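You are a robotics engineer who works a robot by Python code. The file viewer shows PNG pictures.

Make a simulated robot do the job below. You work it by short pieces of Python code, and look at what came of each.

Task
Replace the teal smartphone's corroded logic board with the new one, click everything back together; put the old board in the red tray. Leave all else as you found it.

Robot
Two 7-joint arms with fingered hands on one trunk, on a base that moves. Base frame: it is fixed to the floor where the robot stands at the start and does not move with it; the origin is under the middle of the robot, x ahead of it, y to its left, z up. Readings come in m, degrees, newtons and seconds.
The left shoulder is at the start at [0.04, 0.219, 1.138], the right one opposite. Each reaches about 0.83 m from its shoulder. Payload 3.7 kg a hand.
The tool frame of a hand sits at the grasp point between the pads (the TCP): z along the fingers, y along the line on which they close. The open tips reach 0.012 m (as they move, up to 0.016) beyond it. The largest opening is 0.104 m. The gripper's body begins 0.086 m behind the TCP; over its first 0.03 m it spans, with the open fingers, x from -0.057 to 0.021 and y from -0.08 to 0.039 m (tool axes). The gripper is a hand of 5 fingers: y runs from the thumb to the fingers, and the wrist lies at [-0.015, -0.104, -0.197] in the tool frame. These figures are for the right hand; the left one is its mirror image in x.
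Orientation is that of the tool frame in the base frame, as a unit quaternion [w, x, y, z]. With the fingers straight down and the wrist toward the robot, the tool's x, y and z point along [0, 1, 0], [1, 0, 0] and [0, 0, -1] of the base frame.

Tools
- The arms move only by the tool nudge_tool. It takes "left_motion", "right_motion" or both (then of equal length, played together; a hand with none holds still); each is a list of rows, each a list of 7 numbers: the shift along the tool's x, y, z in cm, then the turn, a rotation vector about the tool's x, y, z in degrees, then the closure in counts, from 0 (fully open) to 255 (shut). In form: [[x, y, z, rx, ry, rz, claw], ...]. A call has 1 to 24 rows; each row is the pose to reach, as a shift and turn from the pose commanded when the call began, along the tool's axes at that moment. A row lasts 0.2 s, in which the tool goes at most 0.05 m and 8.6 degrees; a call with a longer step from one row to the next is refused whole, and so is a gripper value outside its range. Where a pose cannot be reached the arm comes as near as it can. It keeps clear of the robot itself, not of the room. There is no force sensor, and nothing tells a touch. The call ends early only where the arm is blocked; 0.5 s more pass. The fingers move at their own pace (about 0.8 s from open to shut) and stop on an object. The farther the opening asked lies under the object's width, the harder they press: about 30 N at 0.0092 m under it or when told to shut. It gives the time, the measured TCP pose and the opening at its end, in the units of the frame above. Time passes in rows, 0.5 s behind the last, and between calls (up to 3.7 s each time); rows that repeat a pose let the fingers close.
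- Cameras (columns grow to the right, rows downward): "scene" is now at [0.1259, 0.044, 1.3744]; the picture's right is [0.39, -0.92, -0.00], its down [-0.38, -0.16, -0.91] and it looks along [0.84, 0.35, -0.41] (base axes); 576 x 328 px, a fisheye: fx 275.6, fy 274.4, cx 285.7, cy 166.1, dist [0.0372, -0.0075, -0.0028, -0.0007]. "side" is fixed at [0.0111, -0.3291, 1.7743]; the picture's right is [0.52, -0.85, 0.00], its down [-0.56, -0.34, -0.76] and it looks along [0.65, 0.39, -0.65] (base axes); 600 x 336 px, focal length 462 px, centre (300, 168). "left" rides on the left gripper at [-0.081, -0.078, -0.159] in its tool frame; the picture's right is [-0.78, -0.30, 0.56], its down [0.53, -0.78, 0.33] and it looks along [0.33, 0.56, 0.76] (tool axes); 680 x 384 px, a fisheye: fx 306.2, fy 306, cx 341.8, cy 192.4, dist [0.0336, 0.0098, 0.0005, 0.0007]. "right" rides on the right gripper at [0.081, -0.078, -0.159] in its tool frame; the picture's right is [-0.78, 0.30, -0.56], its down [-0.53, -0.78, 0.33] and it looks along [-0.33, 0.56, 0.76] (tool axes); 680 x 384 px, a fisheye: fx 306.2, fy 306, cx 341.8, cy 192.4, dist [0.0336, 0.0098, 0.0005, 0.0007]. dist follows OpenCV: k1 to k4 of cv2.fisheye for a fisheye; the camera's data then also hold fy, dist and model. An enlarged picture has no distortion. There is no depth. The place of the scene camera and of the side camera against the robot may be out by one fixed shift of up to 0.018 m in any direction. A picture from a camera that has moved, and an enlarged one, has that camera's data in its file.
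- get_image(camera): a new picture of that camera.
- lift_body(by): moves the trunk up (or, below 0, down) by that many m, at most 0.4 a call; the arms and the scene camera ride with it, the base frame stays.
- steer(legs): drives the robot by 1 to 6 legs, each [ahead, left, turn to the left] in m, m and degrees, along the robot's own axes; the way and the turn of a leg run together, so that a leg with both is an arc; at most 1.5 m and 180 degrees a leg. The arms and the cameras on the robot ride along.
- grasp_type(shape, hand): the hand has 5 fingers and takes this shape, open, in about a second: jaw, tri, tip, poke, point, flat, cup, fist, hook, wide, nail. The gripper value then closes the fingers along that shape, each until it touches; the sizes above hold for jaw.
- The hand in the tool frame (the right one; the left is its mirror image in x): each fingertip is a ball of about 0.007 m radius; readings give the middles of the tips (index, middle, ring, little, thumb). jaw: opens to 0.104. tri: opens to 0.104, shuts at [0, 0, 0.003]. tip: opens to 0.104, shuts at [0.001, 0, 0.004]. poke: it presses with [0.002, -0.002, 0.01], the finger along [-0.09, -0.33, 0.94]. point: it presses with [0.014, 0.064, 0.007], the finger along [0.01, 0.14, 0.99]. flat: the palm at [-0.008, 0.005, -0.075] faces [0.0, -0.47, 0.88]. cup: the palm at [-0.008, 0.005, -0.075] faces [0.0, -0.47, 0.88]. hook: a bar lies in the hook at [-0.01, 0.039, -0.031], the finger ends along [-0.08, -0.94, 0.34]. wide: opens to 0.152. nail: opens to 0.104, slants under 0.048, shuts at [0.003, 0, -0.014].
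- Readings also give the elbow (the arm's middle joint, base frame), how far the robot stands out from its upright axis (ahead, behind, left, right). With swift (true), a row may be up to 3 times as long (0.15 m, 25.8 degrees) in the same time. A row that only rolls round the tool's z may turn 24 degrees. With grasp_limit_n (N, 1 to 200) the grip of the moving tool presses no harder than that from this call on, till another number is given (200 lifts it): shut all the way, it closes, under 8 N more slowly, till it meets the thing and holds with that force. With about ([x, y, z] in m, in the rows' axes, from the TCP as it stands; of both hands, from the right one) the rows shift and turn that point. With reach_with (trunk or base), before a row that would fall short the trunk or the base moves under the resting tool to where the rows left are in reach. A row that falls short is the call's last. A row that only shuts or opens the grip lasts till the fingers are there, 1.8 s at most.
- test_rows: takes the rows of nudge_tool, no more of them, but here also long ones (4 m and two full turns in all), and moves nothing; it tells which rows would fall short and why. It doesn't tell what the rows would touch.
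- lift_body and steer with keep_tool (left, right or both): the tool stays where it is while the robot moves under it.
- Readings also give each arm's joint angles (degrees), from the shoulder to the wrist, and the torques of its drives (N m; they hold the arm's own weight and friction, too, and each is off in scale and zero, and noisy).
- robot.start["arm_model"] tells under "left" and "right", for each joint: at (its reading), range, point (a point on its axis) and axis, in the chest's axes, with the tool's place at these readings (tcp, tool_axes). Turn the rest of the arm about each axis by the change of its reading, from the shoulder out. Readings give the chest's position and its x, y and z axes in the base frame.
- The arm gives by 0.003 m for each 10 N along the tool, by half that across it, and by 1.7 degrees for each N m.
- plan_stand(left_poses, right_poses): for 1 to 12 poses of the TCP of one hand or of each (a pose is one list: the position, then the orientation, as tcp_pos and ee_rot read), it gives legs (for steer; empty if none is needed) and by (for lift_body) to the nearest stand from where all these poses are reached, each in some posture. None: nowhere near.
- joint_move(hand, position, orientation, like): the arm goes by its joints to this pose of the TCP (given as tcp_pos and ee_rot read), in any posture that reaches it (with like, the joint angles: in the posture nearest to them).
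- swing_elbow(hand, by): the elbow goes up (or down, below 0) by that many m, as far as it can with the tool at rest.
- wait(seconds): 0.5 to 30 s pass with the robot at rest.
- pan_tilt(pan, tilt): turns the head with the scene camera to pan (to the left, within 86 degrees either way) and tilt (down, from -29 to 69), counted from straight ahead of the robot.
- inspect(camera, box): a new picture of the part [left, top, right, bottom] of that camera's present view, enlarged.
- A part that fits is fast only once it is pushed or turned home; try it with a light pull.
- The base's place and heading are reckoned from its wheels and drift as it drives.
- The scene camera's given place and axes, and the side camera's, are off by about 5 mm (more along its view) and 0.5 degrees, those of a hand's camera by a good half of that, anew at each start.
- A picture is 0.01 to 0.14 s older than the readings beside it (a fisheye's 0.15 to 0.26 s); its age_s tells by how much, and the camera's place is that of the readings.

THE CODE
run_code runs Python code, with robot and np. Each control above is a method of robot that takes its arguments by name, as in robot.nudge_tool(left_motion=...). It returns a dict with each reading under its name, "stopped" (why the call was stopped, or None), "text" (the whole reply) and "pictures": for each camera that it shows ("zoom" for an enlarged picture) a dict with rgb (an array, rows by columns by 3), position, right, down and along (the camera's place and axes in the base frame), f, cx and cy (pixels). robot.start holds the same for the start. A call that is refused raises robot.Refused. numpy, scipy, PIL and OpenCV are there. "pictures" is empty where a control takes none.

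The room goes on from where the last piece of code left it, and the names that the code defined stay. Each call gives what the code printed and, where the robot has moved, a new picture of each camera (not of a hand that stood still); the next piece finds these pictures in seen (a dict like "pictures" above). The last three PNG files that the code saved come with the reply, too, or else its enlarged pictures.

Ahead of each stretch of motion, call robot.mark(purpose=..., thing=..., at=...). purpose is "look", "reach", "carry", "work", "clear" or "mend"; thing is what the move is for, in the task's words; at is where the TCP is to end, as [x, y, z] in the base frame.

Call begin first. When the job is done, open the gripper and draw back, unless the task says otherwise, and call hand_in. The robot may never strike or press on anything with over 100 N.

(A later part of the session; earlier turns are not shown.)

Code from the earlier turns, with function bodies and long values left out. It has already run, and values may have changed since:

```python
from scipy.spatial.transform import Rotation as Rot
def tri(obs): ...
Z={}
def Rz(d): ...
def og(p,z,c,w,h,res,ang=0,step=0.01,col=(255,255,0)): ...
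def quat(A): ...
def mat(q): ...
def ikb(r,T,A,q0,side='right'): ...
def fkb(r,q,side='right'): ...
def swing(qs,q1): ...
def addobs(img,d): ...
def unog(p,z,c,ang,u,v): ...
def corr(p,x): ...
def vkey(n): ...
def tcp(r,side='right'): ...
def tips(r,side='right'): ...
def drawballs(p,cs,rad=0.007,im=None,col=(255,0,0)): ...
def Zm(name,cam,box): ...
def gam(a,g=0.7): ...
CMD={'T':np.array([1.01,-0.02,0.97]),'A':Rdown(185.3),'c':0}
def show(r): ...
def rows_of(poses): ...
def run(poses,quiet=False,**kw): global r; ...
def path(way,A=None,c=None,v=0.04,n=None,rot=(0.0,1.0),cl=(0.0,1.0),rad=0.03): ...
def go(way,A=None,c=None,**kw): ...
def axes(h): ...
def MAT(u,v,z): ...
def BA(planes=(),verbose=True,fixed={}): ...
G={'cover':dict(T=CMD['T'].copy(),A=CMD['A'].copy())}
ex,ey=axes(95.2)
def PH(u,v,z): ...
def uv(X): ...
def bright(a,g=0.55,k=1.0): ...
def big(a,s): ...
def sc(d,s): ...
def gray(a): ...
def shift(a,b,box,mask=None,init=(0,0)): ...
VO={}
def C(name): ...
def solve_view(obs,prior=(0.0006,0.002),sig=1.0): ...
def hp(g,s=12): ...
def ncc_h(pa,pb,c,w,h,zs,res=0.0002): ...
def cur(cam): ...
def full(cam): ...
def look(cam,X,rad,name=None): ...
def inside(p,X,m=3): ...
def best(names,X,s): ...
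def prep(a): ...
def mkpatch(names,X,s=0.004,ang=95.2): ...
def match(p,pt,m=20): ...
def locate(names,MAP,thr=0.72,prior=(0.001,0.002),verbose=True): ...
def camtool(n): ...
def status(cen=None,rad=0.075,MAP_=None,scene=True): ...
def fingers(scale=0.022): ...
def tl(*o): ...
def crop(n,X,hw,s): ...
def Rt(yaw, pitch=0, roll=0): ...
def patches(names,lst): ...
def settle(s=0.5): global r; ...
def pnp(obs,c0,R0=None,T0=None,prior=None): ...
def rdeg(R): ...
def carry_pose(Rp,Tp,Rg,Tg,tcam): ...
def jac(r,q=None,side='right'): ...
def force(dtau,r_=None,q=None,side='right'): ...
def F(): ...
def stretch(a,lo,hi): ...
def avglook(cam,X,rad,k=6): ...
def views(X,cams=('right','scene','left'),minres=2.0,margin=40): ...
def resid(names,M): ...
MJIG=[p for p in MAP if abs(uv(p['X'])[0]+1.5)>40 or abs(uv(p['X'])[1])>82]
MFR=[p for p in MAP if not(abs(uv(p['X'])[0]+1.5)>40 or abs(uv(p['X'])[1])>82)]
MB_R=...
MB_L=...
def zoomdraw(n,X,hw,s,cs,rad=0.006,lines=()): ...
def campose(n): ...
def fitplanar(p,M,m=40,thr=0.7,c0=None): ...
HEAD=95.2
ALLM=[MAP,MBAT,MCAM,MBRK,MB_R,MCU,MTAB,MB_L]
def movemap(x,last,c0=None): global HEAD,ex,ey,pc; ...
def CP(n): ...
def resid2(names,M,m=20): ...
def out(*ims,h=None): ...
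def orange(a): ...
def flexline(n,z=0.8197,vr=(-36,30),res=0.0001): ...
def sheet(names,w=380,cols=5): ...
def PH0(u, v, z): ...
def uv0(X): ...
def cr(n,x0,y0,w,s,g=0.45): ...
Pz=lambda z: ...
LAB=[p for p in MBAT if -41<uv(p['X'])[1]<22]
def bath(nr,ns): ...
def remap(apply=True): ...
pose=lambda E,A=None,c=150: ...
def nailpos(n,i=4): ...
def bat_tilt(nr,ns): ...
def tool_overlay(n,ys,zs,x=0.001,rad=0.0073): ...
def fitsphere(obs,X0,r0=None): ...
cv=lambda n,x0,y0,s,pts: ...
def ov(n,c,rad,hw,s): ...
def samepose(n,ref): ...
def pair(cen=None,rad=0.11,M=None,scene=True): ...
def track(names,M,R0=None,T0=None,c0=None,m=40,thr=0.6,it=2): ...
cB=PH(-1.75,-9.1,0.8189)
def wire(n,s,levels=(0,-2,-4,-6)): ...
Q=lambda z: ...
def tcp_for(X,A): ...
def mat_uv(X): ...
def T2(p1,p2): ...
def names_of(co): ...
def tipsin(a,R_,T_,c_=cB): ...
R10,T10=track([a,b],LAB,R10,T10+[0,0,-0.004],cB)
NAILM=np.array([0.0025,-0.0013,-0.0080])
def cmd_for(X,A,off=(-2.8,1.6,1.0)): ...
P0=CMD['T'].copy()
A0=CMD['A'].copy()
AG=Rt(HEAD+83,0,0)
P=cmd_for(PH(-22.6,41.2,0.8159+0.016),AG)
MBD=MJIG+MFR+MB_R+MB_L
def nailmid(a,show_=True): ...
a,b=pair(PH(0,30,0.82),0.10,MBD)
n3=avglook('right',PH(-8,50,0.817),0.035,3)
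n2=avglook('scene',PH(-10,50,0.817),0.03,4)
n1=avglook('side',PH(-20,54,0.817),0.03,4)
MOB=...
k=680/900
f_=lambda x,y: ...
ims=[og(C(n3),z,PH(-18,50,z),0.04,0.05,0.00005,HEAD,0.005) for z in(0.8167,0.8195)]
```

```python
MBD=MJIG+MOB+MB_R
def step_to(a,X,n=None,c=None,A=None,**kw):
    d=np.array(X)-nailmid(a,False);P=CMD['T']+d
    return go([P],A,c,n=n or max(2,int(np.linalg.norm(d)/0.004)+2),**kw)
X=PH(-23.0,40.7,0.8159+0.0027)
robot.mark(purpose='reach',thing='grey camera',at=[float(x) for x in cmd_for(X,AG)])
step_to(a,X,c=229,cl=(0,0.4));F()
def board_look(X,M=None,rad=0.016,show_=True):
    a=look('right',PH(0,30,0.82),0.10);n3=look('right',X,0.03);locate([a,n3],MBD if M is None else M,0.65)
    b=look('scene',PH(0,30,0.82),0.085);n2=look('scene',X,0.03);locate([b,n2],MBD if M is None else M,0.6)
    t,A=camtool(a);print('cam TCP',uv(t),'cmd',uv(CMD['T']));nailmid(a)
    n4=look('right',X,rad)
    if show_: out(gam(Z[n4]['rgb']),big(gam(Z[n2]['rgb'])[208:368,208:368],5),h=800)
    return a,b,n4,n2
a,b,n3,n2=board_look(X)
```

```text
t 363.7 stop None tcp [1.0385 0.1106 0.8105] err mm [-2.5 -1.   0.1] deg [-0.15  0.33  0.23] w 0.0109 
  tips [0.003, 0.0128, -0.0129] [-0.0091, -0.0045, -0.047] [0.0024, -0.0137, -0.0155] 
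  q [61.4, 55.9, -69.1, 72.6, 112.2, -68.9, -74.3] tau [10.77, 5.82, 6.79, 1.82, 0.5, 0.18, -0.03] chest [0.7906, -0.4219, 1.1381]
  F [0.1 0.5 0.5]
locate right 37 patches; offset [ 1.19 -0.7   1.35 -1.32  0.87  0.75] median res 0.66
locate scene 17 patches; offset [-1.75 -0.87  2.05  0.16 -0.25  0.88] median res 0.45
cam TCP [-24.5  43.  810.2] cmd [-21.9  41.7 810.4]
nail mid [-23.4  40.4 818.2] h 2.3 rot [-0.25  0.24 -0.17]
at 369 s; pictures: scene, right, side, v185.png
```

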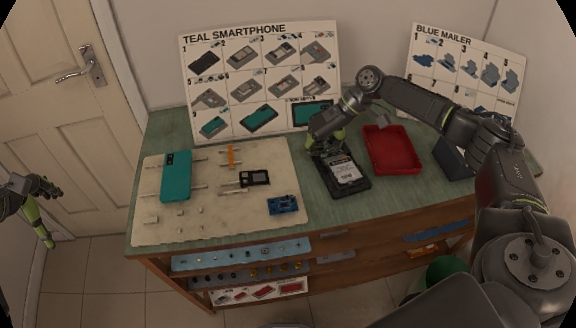

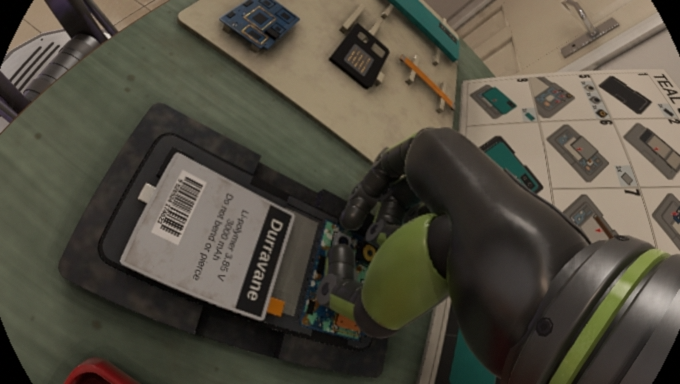

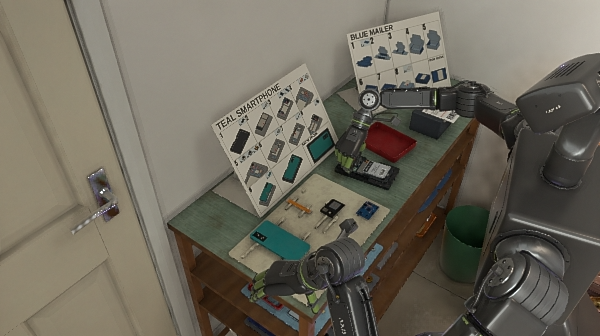

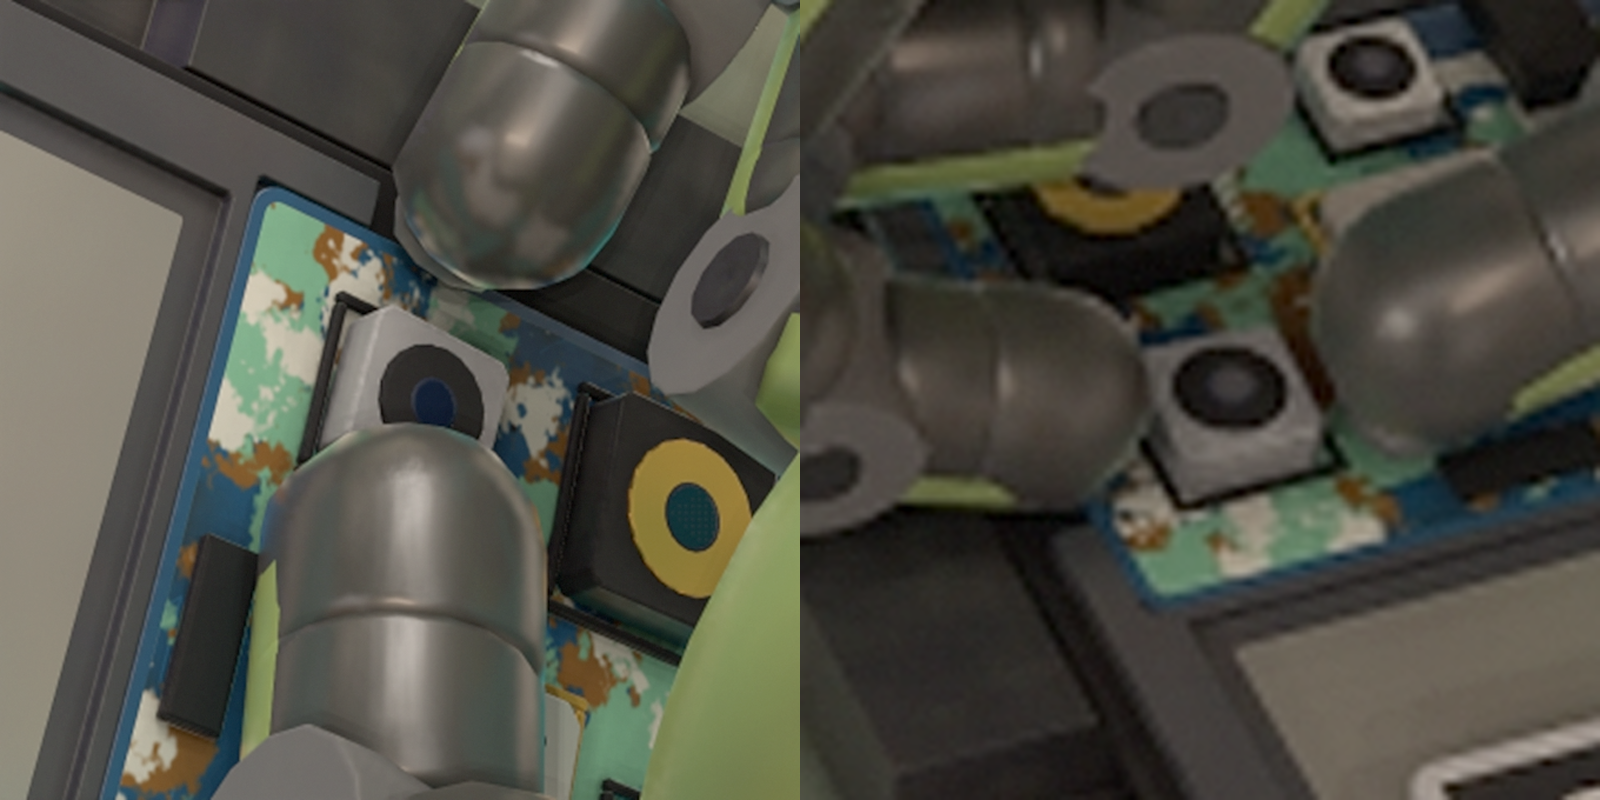

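```python
P=CMD['T']+ex*0.0004+ey*0.0004+[0,0,-0.0006]
robot.mark(purpose='reach',thing='grey camera',at=[float(x) for x in P])
run([(P,AG,229),(P,AG,229),(P,AG,250)],grasp_limit_n=5);F()
a,b,n3,n2=board_look(PH(-22.7,42,0.819))
```

```text
t 372.1 stop None tcp [1.0407 0.1117 0.8089] err mm [-0.7 -0.3 -0.9] deg [-0.39  0.42  0.15] w 0.0059 
  tips [0.0045, 0.0084, -0.0148] [-0.0091, -0.0044, -0.0549] [0.0016, -0.0103, -0.0147] 
  q [61.4, 55.7, -69.0, 72.3, 112.2, -69.1, -74.5] tau [11.04, 5.1, 6.45, 2.41, 0.53, 0.07, 0.04] chest [0.7908, -0.4219, 1.1381]
  F [-0.5 -0.1  0.2]
locate right 37 patches; offset [ 1.9  -1.11  0.69  0.1   1.1   0.38] median res 0.78
locate scene 21 patches; offset [-1.41 -0.59  1.84  0.87 -0.68  1.34] median res 0.64
cam TCP [-24.2  43.9 810.3] cmd [-21.5  42.1 809.8]
nail mid [-23.1  41.3 818.3] h 2.4 rot [-0.35  0.19 -0.12]
at 379 s; pictures: scene, right, side, v186.png
```

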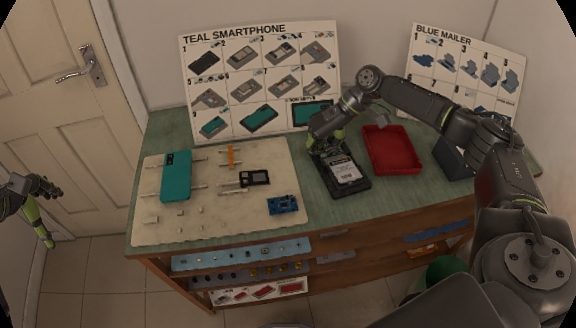

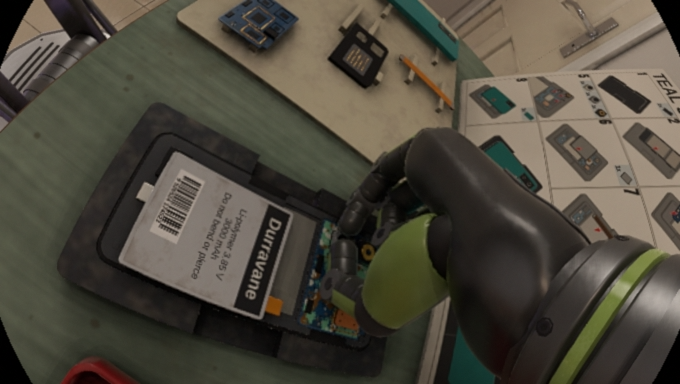

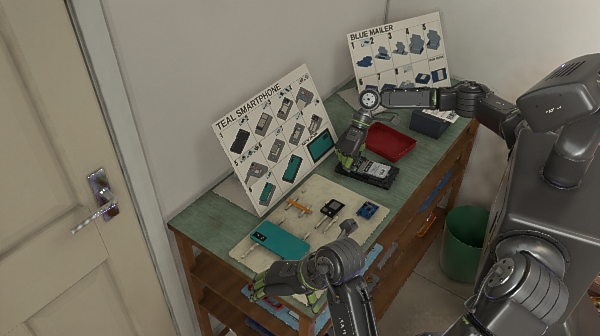

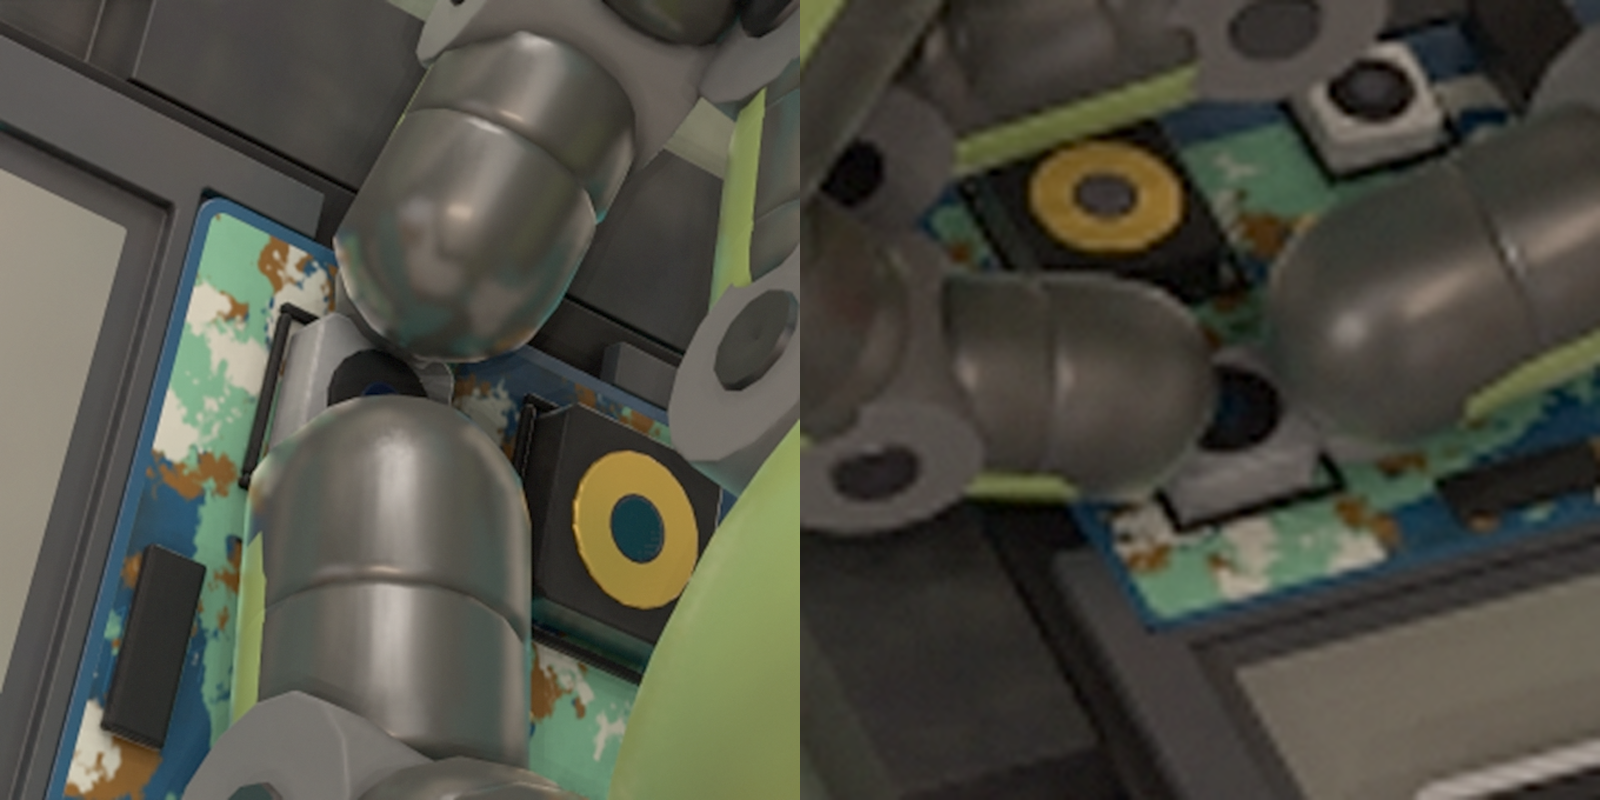

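```python
G['grey']=dict(T=CMD['T'].copy(),A=AG.copy(),cam=camtool(a),img=(n3,n2))
P=CMD['T']+[0,0,0.010]
robot.mark(purpose='work',thing='grey camera',at=[float(x) for x in P])
go([P],n=6);F()
a,b,n3,n2=board_look(PH(-22.7,42,0.824))
```

```text
t 381.2 stop None tcp [1.0398 0.111  0.819 ] err mm [-1.6 -1.  -0.8] deg [-0.31  0.33  0.15] w 0.0027 
  tips [0.0041, 0.0084, -0.0141] [-0.0086, -0.0039, -0.0476] [0.0026, -0.009, -0.015] 
  q [62.2, 56.0, -68.7, 72.9, 112.0, -69.9, -73.5] tau [11.46, 5.28, 6.75, 2.11, 0.53, 0.16, -0.01] chest [0.7901, -0.4219, 1.1383]
  F [-0.1  0.4  0.8]
locate right 38 patches; offset [ 1.4  -0.16  1.07 -0.3   0.04 -0.92] median res 0.73
locate scene 28 patches; offset [-1.16 -0.7   1.31  0.73 -1.2   1.82] median res 0.70
cam TCP [-24.1  44.5 818.6] cmd [-21.5  42.1 819.8]
nail mid [-23.1  41.9 826.6] h 10.7 rot [-0.23  0.25 -0.13]
at 381 s; pictures: scene, right, side, v187.png
```

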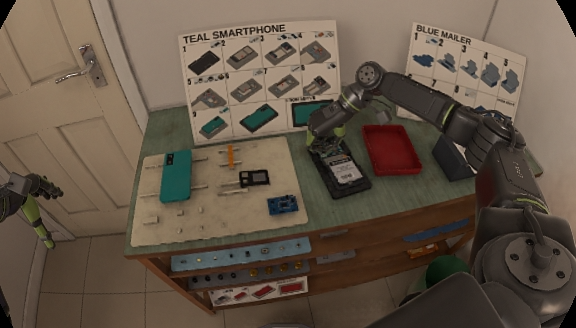

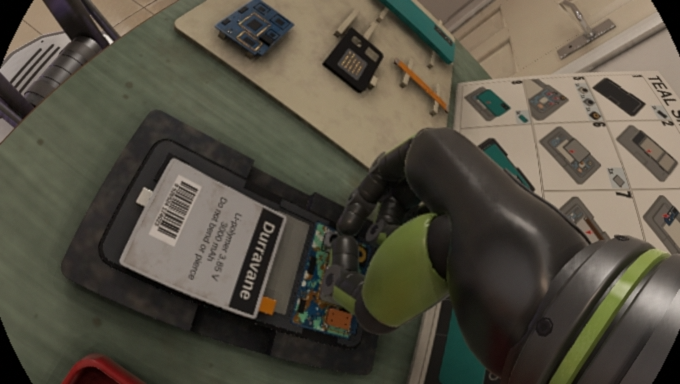

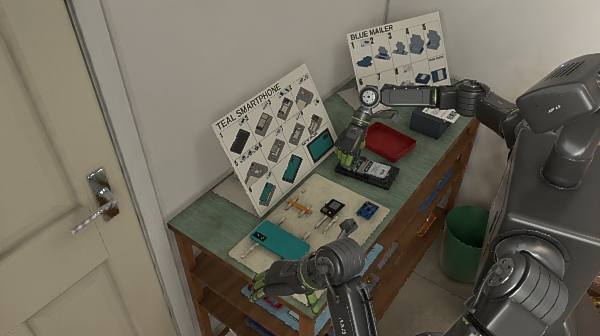

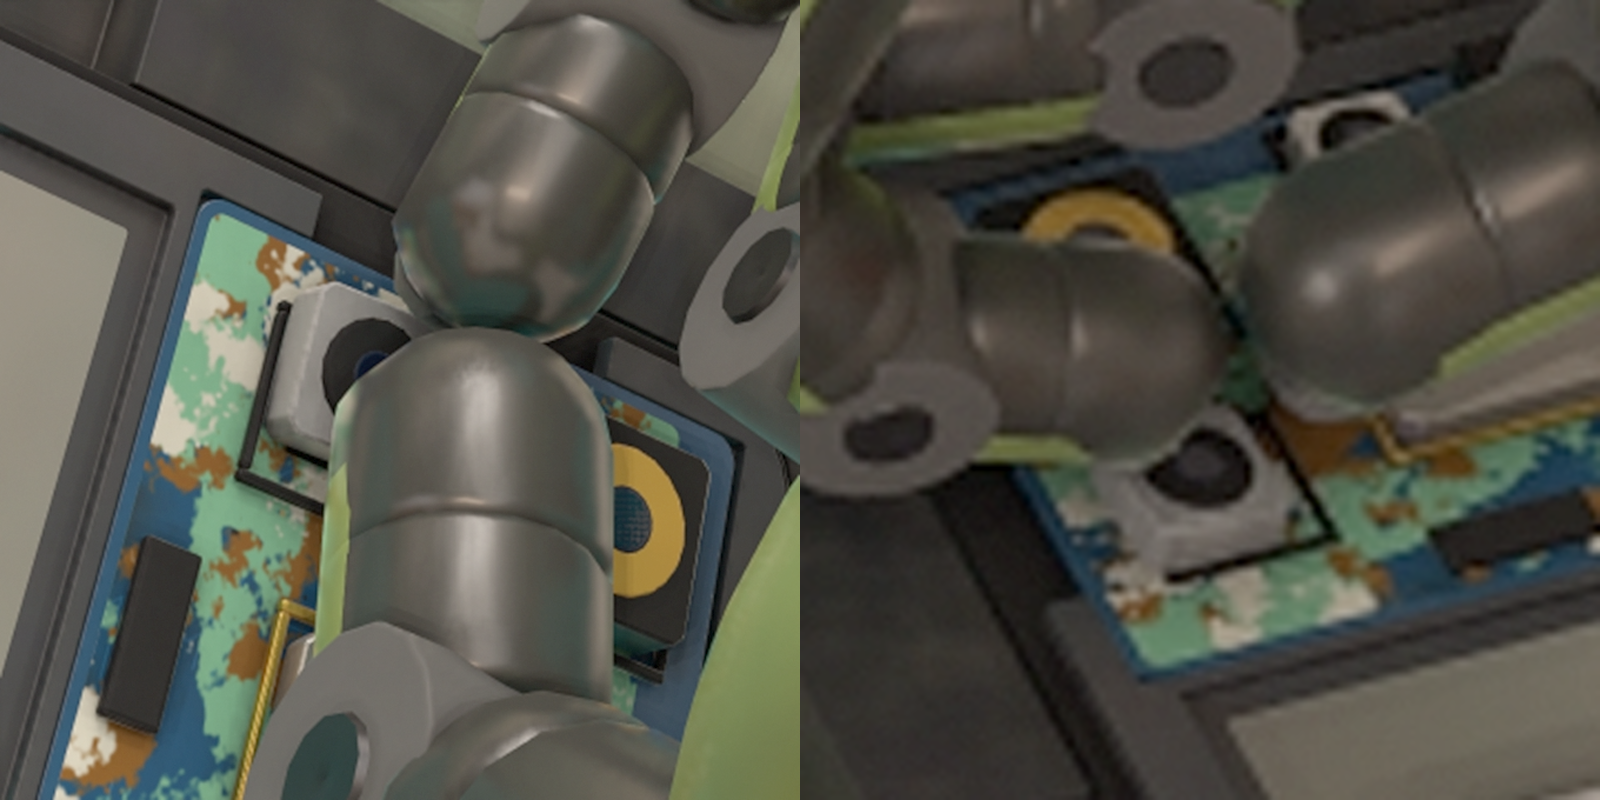

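```python
n3=avglook('right',PH(-24,42,0.82),0.014,3);n2=avglook('scene',PH(-24,42,0.82),0.03,6)
im1=gam(Z[n3]['rgb']);im2=big(gam(Z[n2]['rgb'])[248:328,248:328],9)
out(im1);out(im2)
out(*[gam(og(C(n),0.8205,PH(-24,42,0.82),0.024,0.024,0.00004,HEAD,0.005)) for n in(n3,n2)])
```

```text
at 381 s; pictures: v188.png, v189.png, v190.png
```

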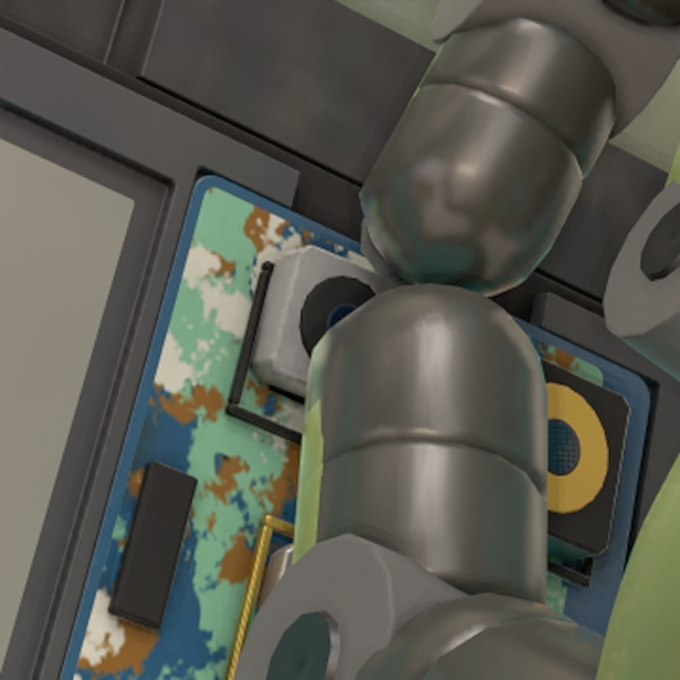

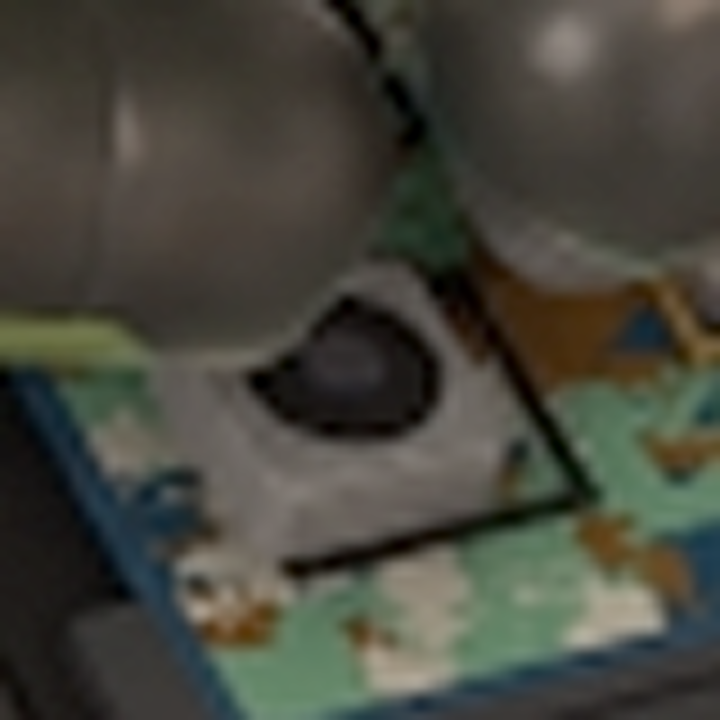

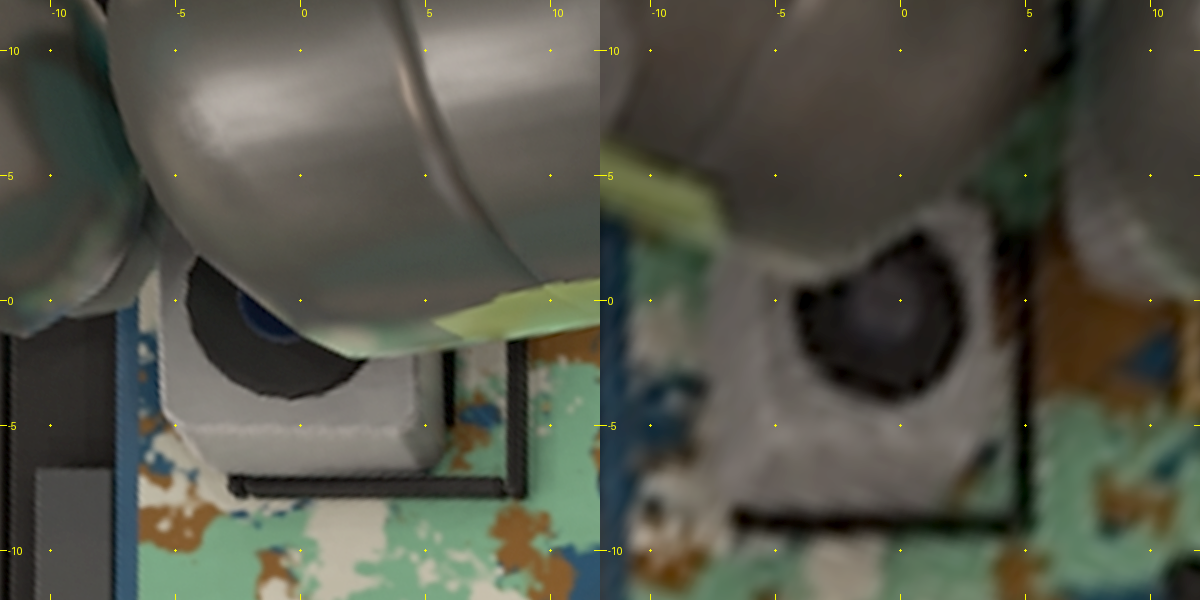

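```python
AG=Rt(HEAD+86,0,0)
P=PH(-23.4,42.3,0.8094)
robot.mark(purpose='mend',thing='grey camera',at=[float(x) for x in P])
P1=np.r_[P[:2],CMD['T'][2]]
run([(P1,AG,228),(P1,AG,228)]+[(P1+(P-P1)*s_,AG,228) for s_ in(0.3,0.7,0.92,1)]);F()
a,b,n3,n2=board_look(PH(-24.7,42,0.819))
```

```text
t 382.7 stop None tcp [1.0373 0.1119 0.8086] err mm [-2.1 -0.2 -0.8] deg [-0.24  0.24 -0.42] w 0.0109 
  tips [0.0032, 0.0126, -0.0139] [-0.0086, -0.0039, -0.0476] [0.0032, -0.014, -0.0152] 
  q [61.4, 54.5, -68.6, 70.8, 112.1, -71.0, -76.7] tau [11.14, 4.87, 6.55, 1.65, 0.51, 0.07, -0.03] chest [0.7901, -0.422, 1.1383]
  F [-0.1  0.2  0.4]
locate right 36 patches; offset [ 1.61 -0.22  1.63  0.47 -0.28 -1.18] median res 0.77
locate scene 25 patches; offset [-1.78 -0.99  1.77 -0.16 -0.42 -0.37] median res 1.16
cam TCP [-26.9  44.1 808.9] cmd [-23.4  42.3 809.4]
nail mid [-25.7  41.6 816.9] h 1.0 rot [-0.25  0.28  0.33]
at 389 s; pictures: scene, right, side, v191.png
```

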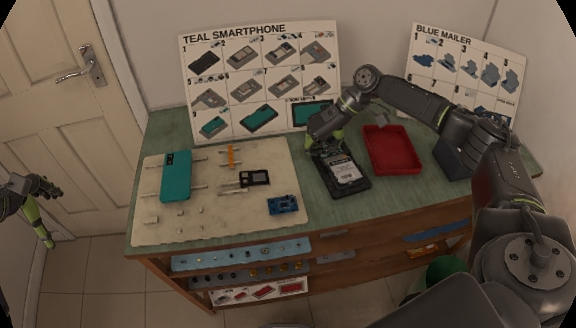

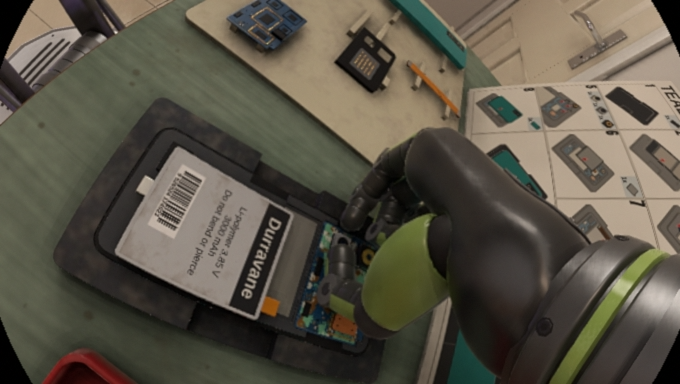

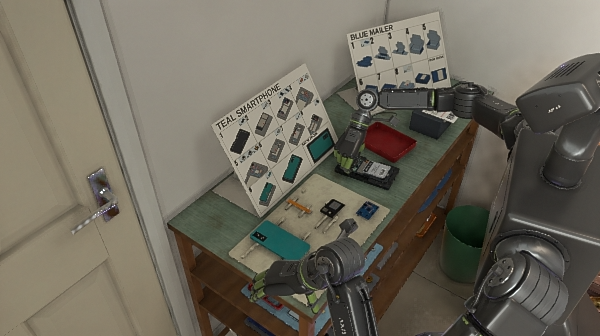

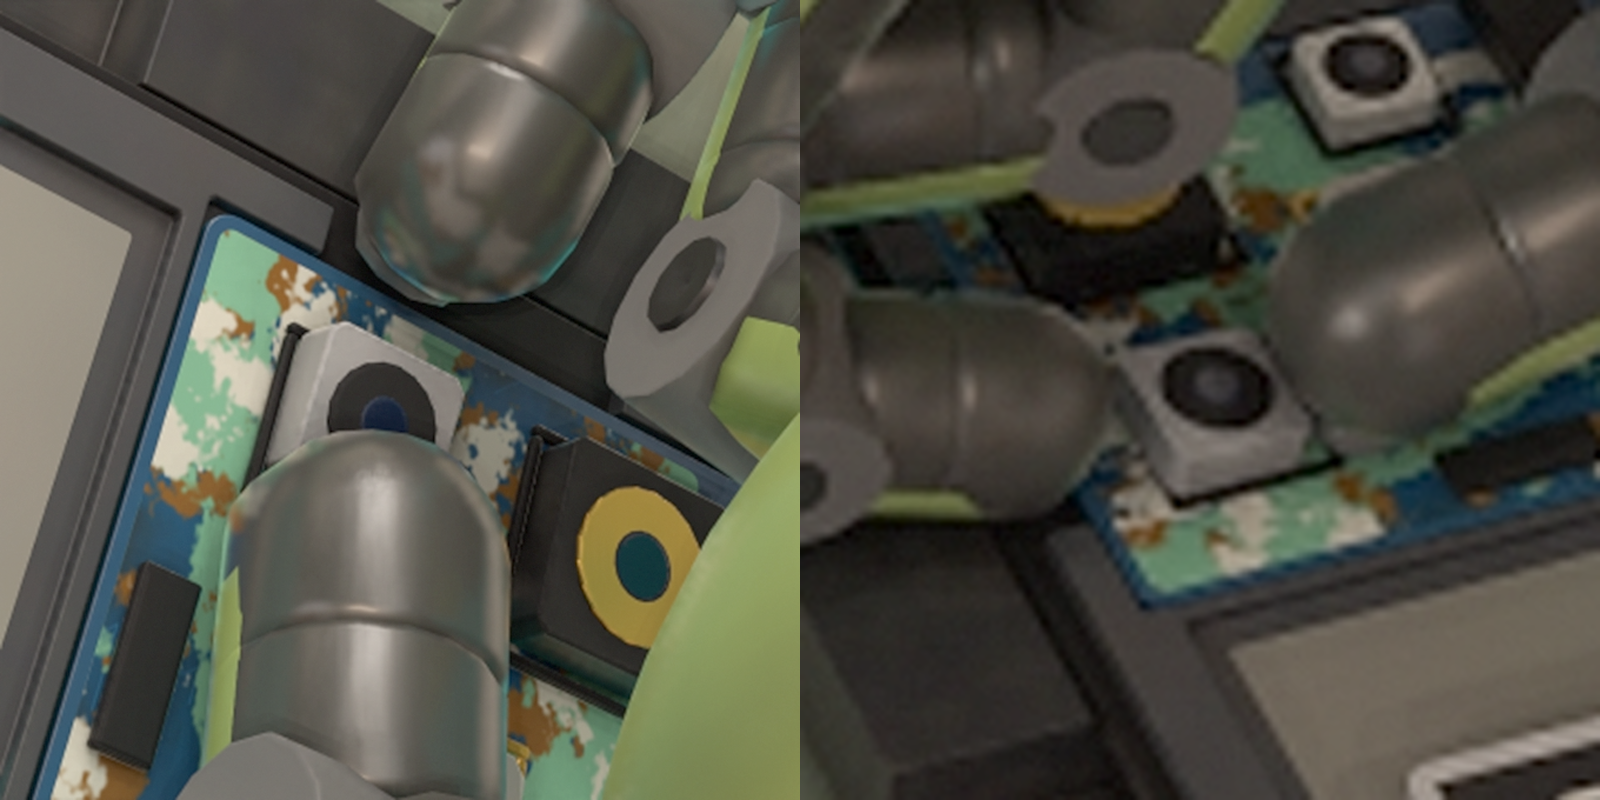

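```python
P=CMD['T']+ex*0.0006
robot.mark(purpose='reach',thing='grey camera',at=[float(x) for x in P])
run([(P,AG,228),(P,AG,247)],grasp_limit_n=2);F()
P=P+[0,0,0.012]
robot.mark(purpose='carry',thing='grey camera',at=[float(x) for x in P])
go([P],n=5)
a,b,n3,n2=board_look(PH(-24.7,42,0.828))
```

```text
t 390.9 stop None tcp [1.0395 0.1119 0.8086] err mm [-0.5 -0.3 -0.8] deg [-0.24  0.41 -0.42] w 0.0071 
  tips [0.003, 0.0091, -0.0138] [-0.0076, -0.0039, -0.0481] [0.0032, -0.0107, -0.0155] 
  q [61.5, 54.4, -68.5, 70.5, 112.1, -71.2, -76.9] tau [11.37, 5.48, 6.56, 2.12, 0.5, 0.13, -0.03] chest [0.7901, -0.4219, 1.1383]
  F [-0.   0.3  0.6]
t 392.6 stop None tcp [1.0384 0.1118 0.8208] err mm [-1.6 -0.4 -0.6] deg [-0.32  0.33 -0.42] w 0.0066 
  tips [0.003, 0.0091, -0.0138] [-0.0089, -0.0035, -0.0518] [0.0032, -0.0107, -0.0155] 
  q [62.5, 54.9, -68.1, 71.5, 112.0, -72.2, -75.6] tau [11.46, 4.75, 6.78, 1.62, 0.55, 0.06, -0.08] chest [0.7901, -0.4219, 1.1383]
locate right 39 patches; offset [-0.22 -0.96  2.97 -0.9  -1.43 -2.23] median res 0.68
locate scene 28 patches; offset [-1.57 -0.63  2.9   0.43 -0.41  0.2 ] median res 1.27
cam TCP [-26.4  44.1 819.8] cmd [-22.8  42.3 821.4]
nail mid [-25.3  41.5 827.8] h 11.9 rot [-0.14  0.32  0.28]
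at 393 s; pictures: scene, right, side, v192.png
```

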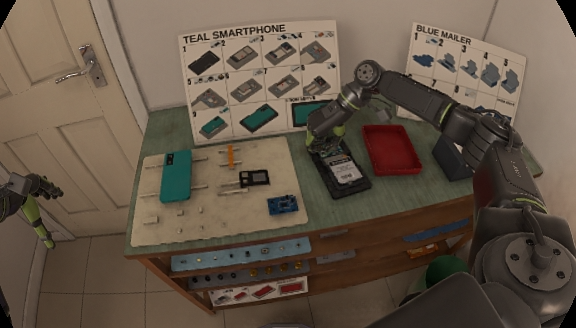

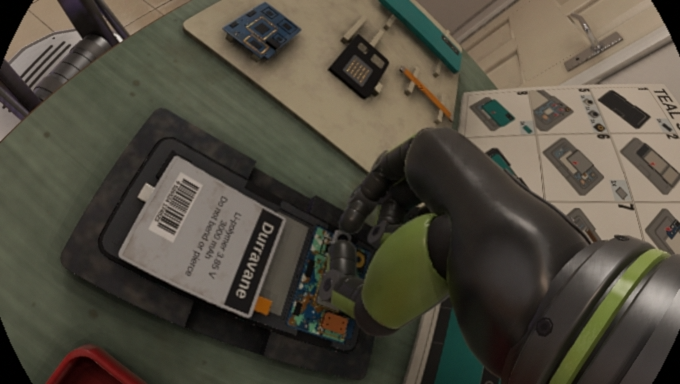

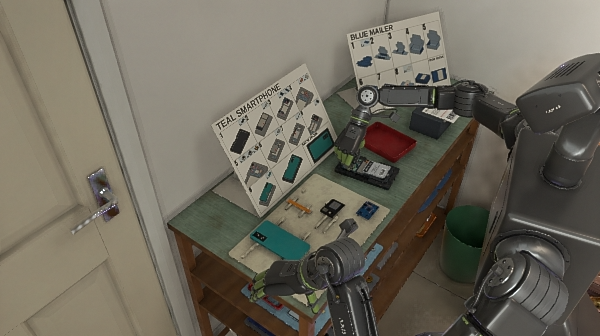

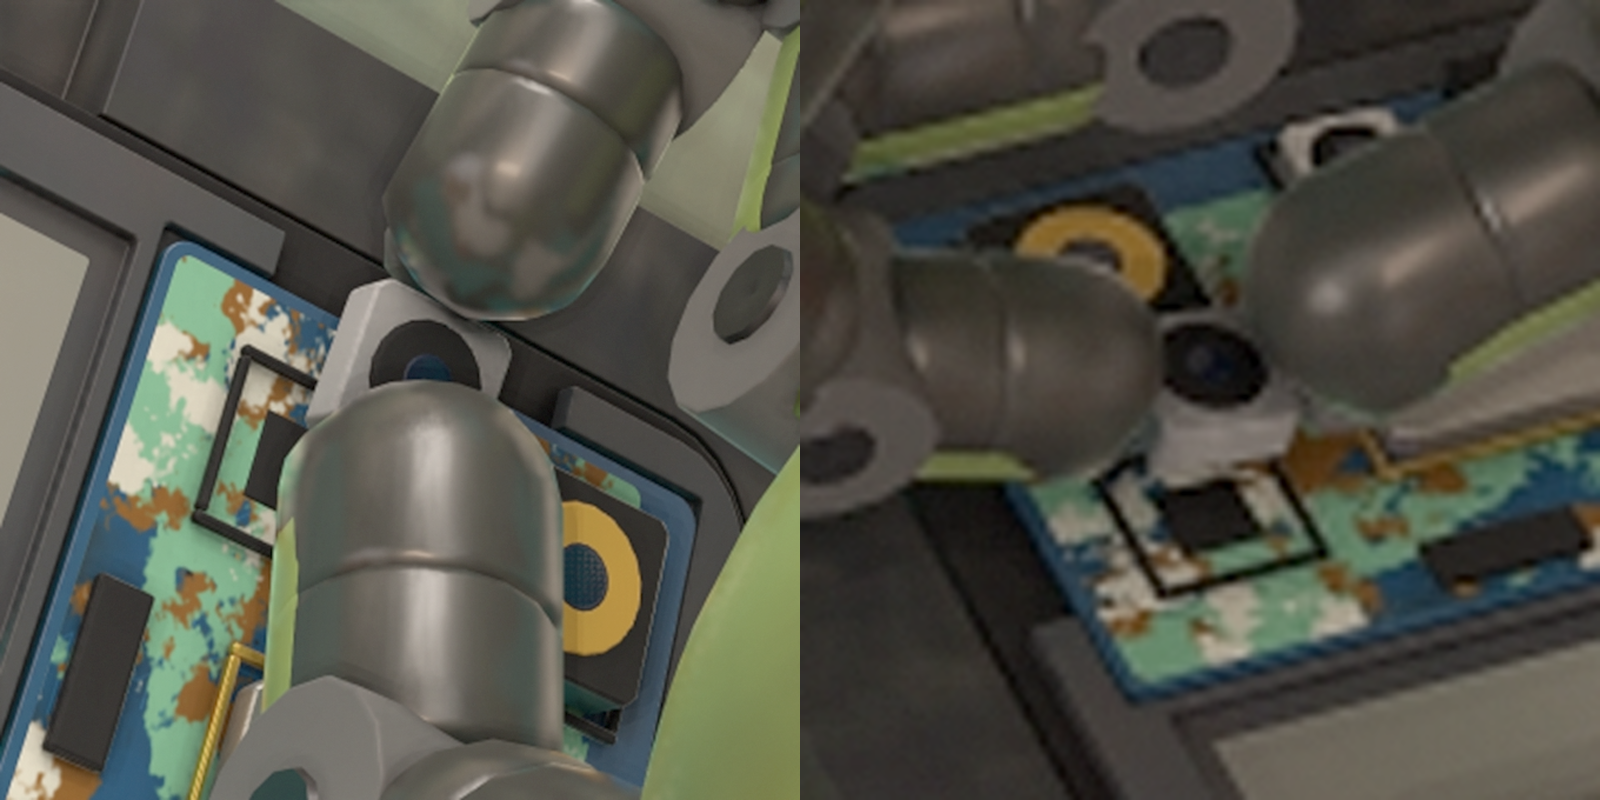

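```python
G['grey2']=dict(T=CMD['T'].copy(),A=AG.copy(),cam=camtool(a),img=(n3,n2))
AU=Rt(175.3,0,0)
X=MAT(145,60,0.8045);P=cmd_for(X,AU,(-2.8,1.6,0.3))
robot.mark(purpose='carry',thing='grey camera',at=[float(x) for x in P])
go([CMD['T']+[0,0,0.012],P+[0,0,0.035],P+[0,0,0.003]],AU,n=12,rad=0.02);F()
def mat_look(X,rad=0.016):
    n3=look('right',X,0.06);n4=look('right',X,rad);n2=look('scene',X,0.03)
    out(gam(Z[n3]['rgb']),gam(Z[n4]['rgb']),big(gam(Z[n2]['rgb'])[208:368,208:368],4),h=640);return n3,n4,n2
n5,n3,n2=mat_look(X+[0,0,0.005])
```

```text
t 395.3 stop None tcp [0.9054 0.1335 0.8   ] err mm [-0.8 -0.6  0.8] deg [-0.07  0.25  0.08] w 0.0066 
  tips [0.003, 0.0091, -0.0138] [-0.0089, -0.0035, -0.0518] [0.0032, -0.0107, -0.0155] 
  q [64.3, 40.5, -72.2, 72.1, 102.7, -62.1, -58.5] tau [13.07, 3.44, 6.77, 2.81, 0.36, 0.39, 0.0] chest [0.7899, -0.423, 1.1357]
  F [-0.6  1.4  0.9]
at 395 s; pictures: scene, right, side, v193.png
```

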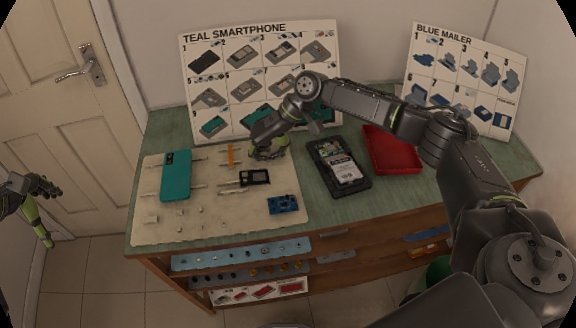

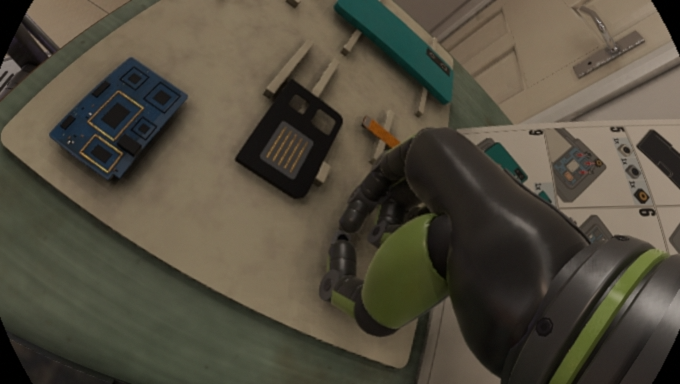

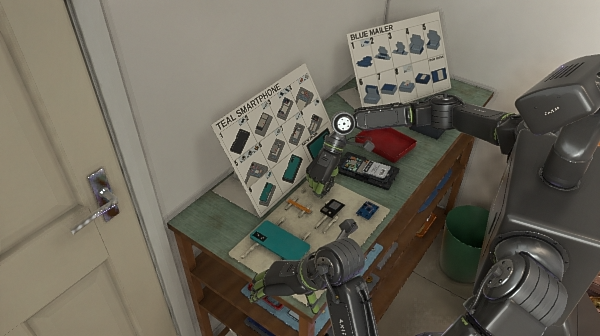

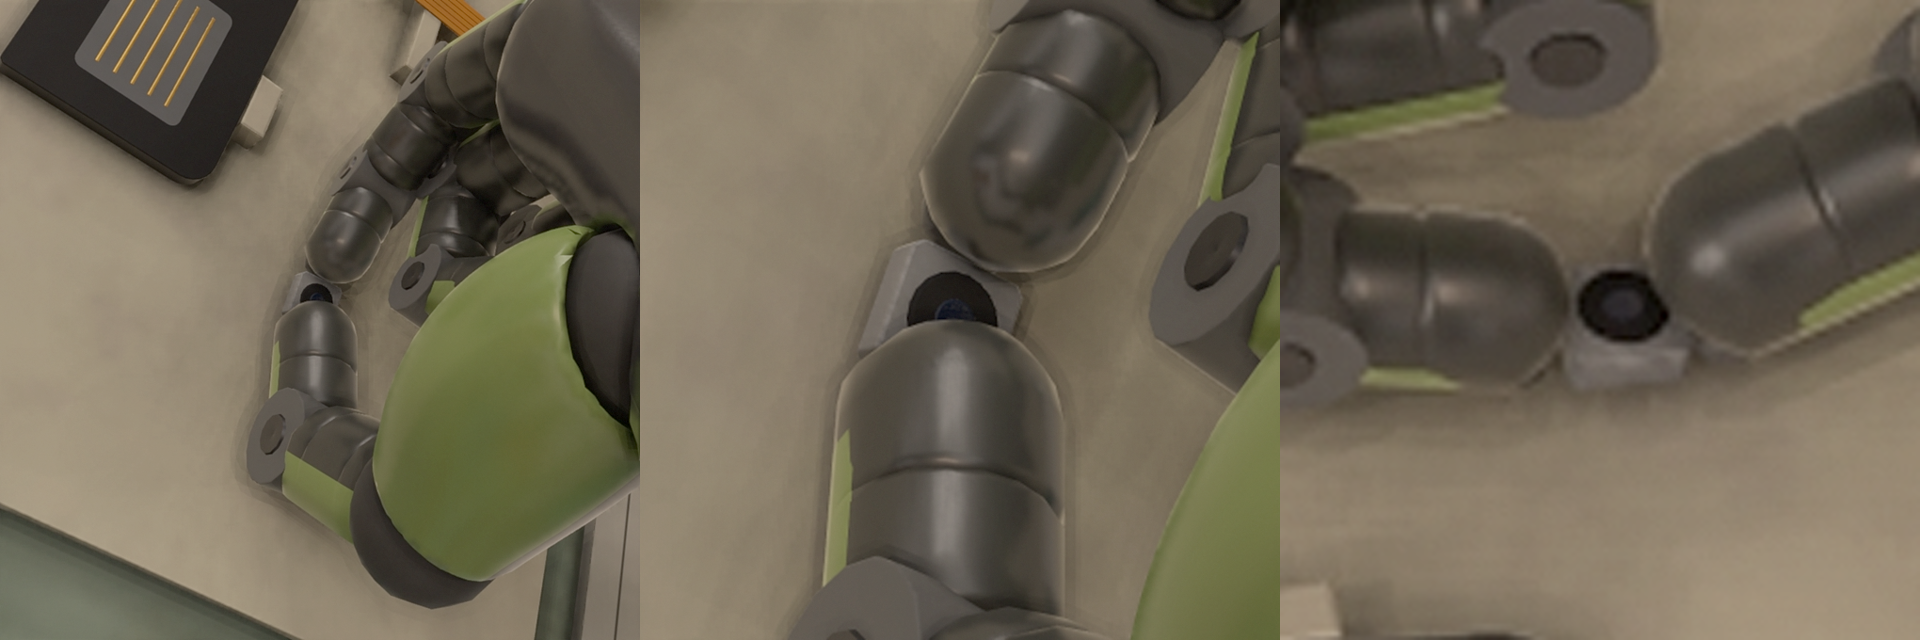

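```python
nA=look('right',X+[0,0,0.002],0.05)
P=CMD['T']+[0,0,-0.0038]
robot.mark(purpose='carry',thing='grey camera',at=[float(x) for x in P])
go([P],n=3);F()
n5,n3,n2=mat_look(X+[0,0,0.002])
# how far did the hand really sink? (mat texture / bracket seen by the hand camera)
Mb=[p_ for p_ in (mkpatch([nA],MAT(u,v,z),0.005) for u,v,z in((130,15,0.8155),(115,12,0.8160),(113,31,0.8124),(135,28,0.815),(120,0,0.816))) if p_]
for p_ in Mb:
    mm=match(C(n5),p_,30);print(np.round((mm[0]-p_['X'])*1000,2),round(float(mm[1]),2)) if mm else print(None)
print(np.round((C(n5)['position']-C(nA)['position'])*1000,2),np.round((MAT(125,15,0.815)-C(nA)['position'])*1000))
```

```text
t 396.4 stop None tcp [0.9028 0.133  0.7972] err mm [-3.4 -1.1  1.8] deg [-0.07  0.25  0.08] w 0.0075 
  tips [0.003, 0.0091, -0.0138] [-0.0089, -0.0035, -0.0518] [0.0032, -0.0107, -0.0155] 
  q [65.0, 40.4, -73.8, 71.7, 103.9, -61.2, -59.0] tau [11.69, 3.18, 5.7, 1.93, 0.24, 0.4, -0.11] chest [0.7906, -0.4227, 1.1367]
  F [-1.4  1.9 -2.4]
[-0.42  0.2   0.  ] 0.99
[-0.11 -0.49 -2.8 ] [ -95.   39. -141.]
at 396 s; pictures: scene, side, v194.png
```

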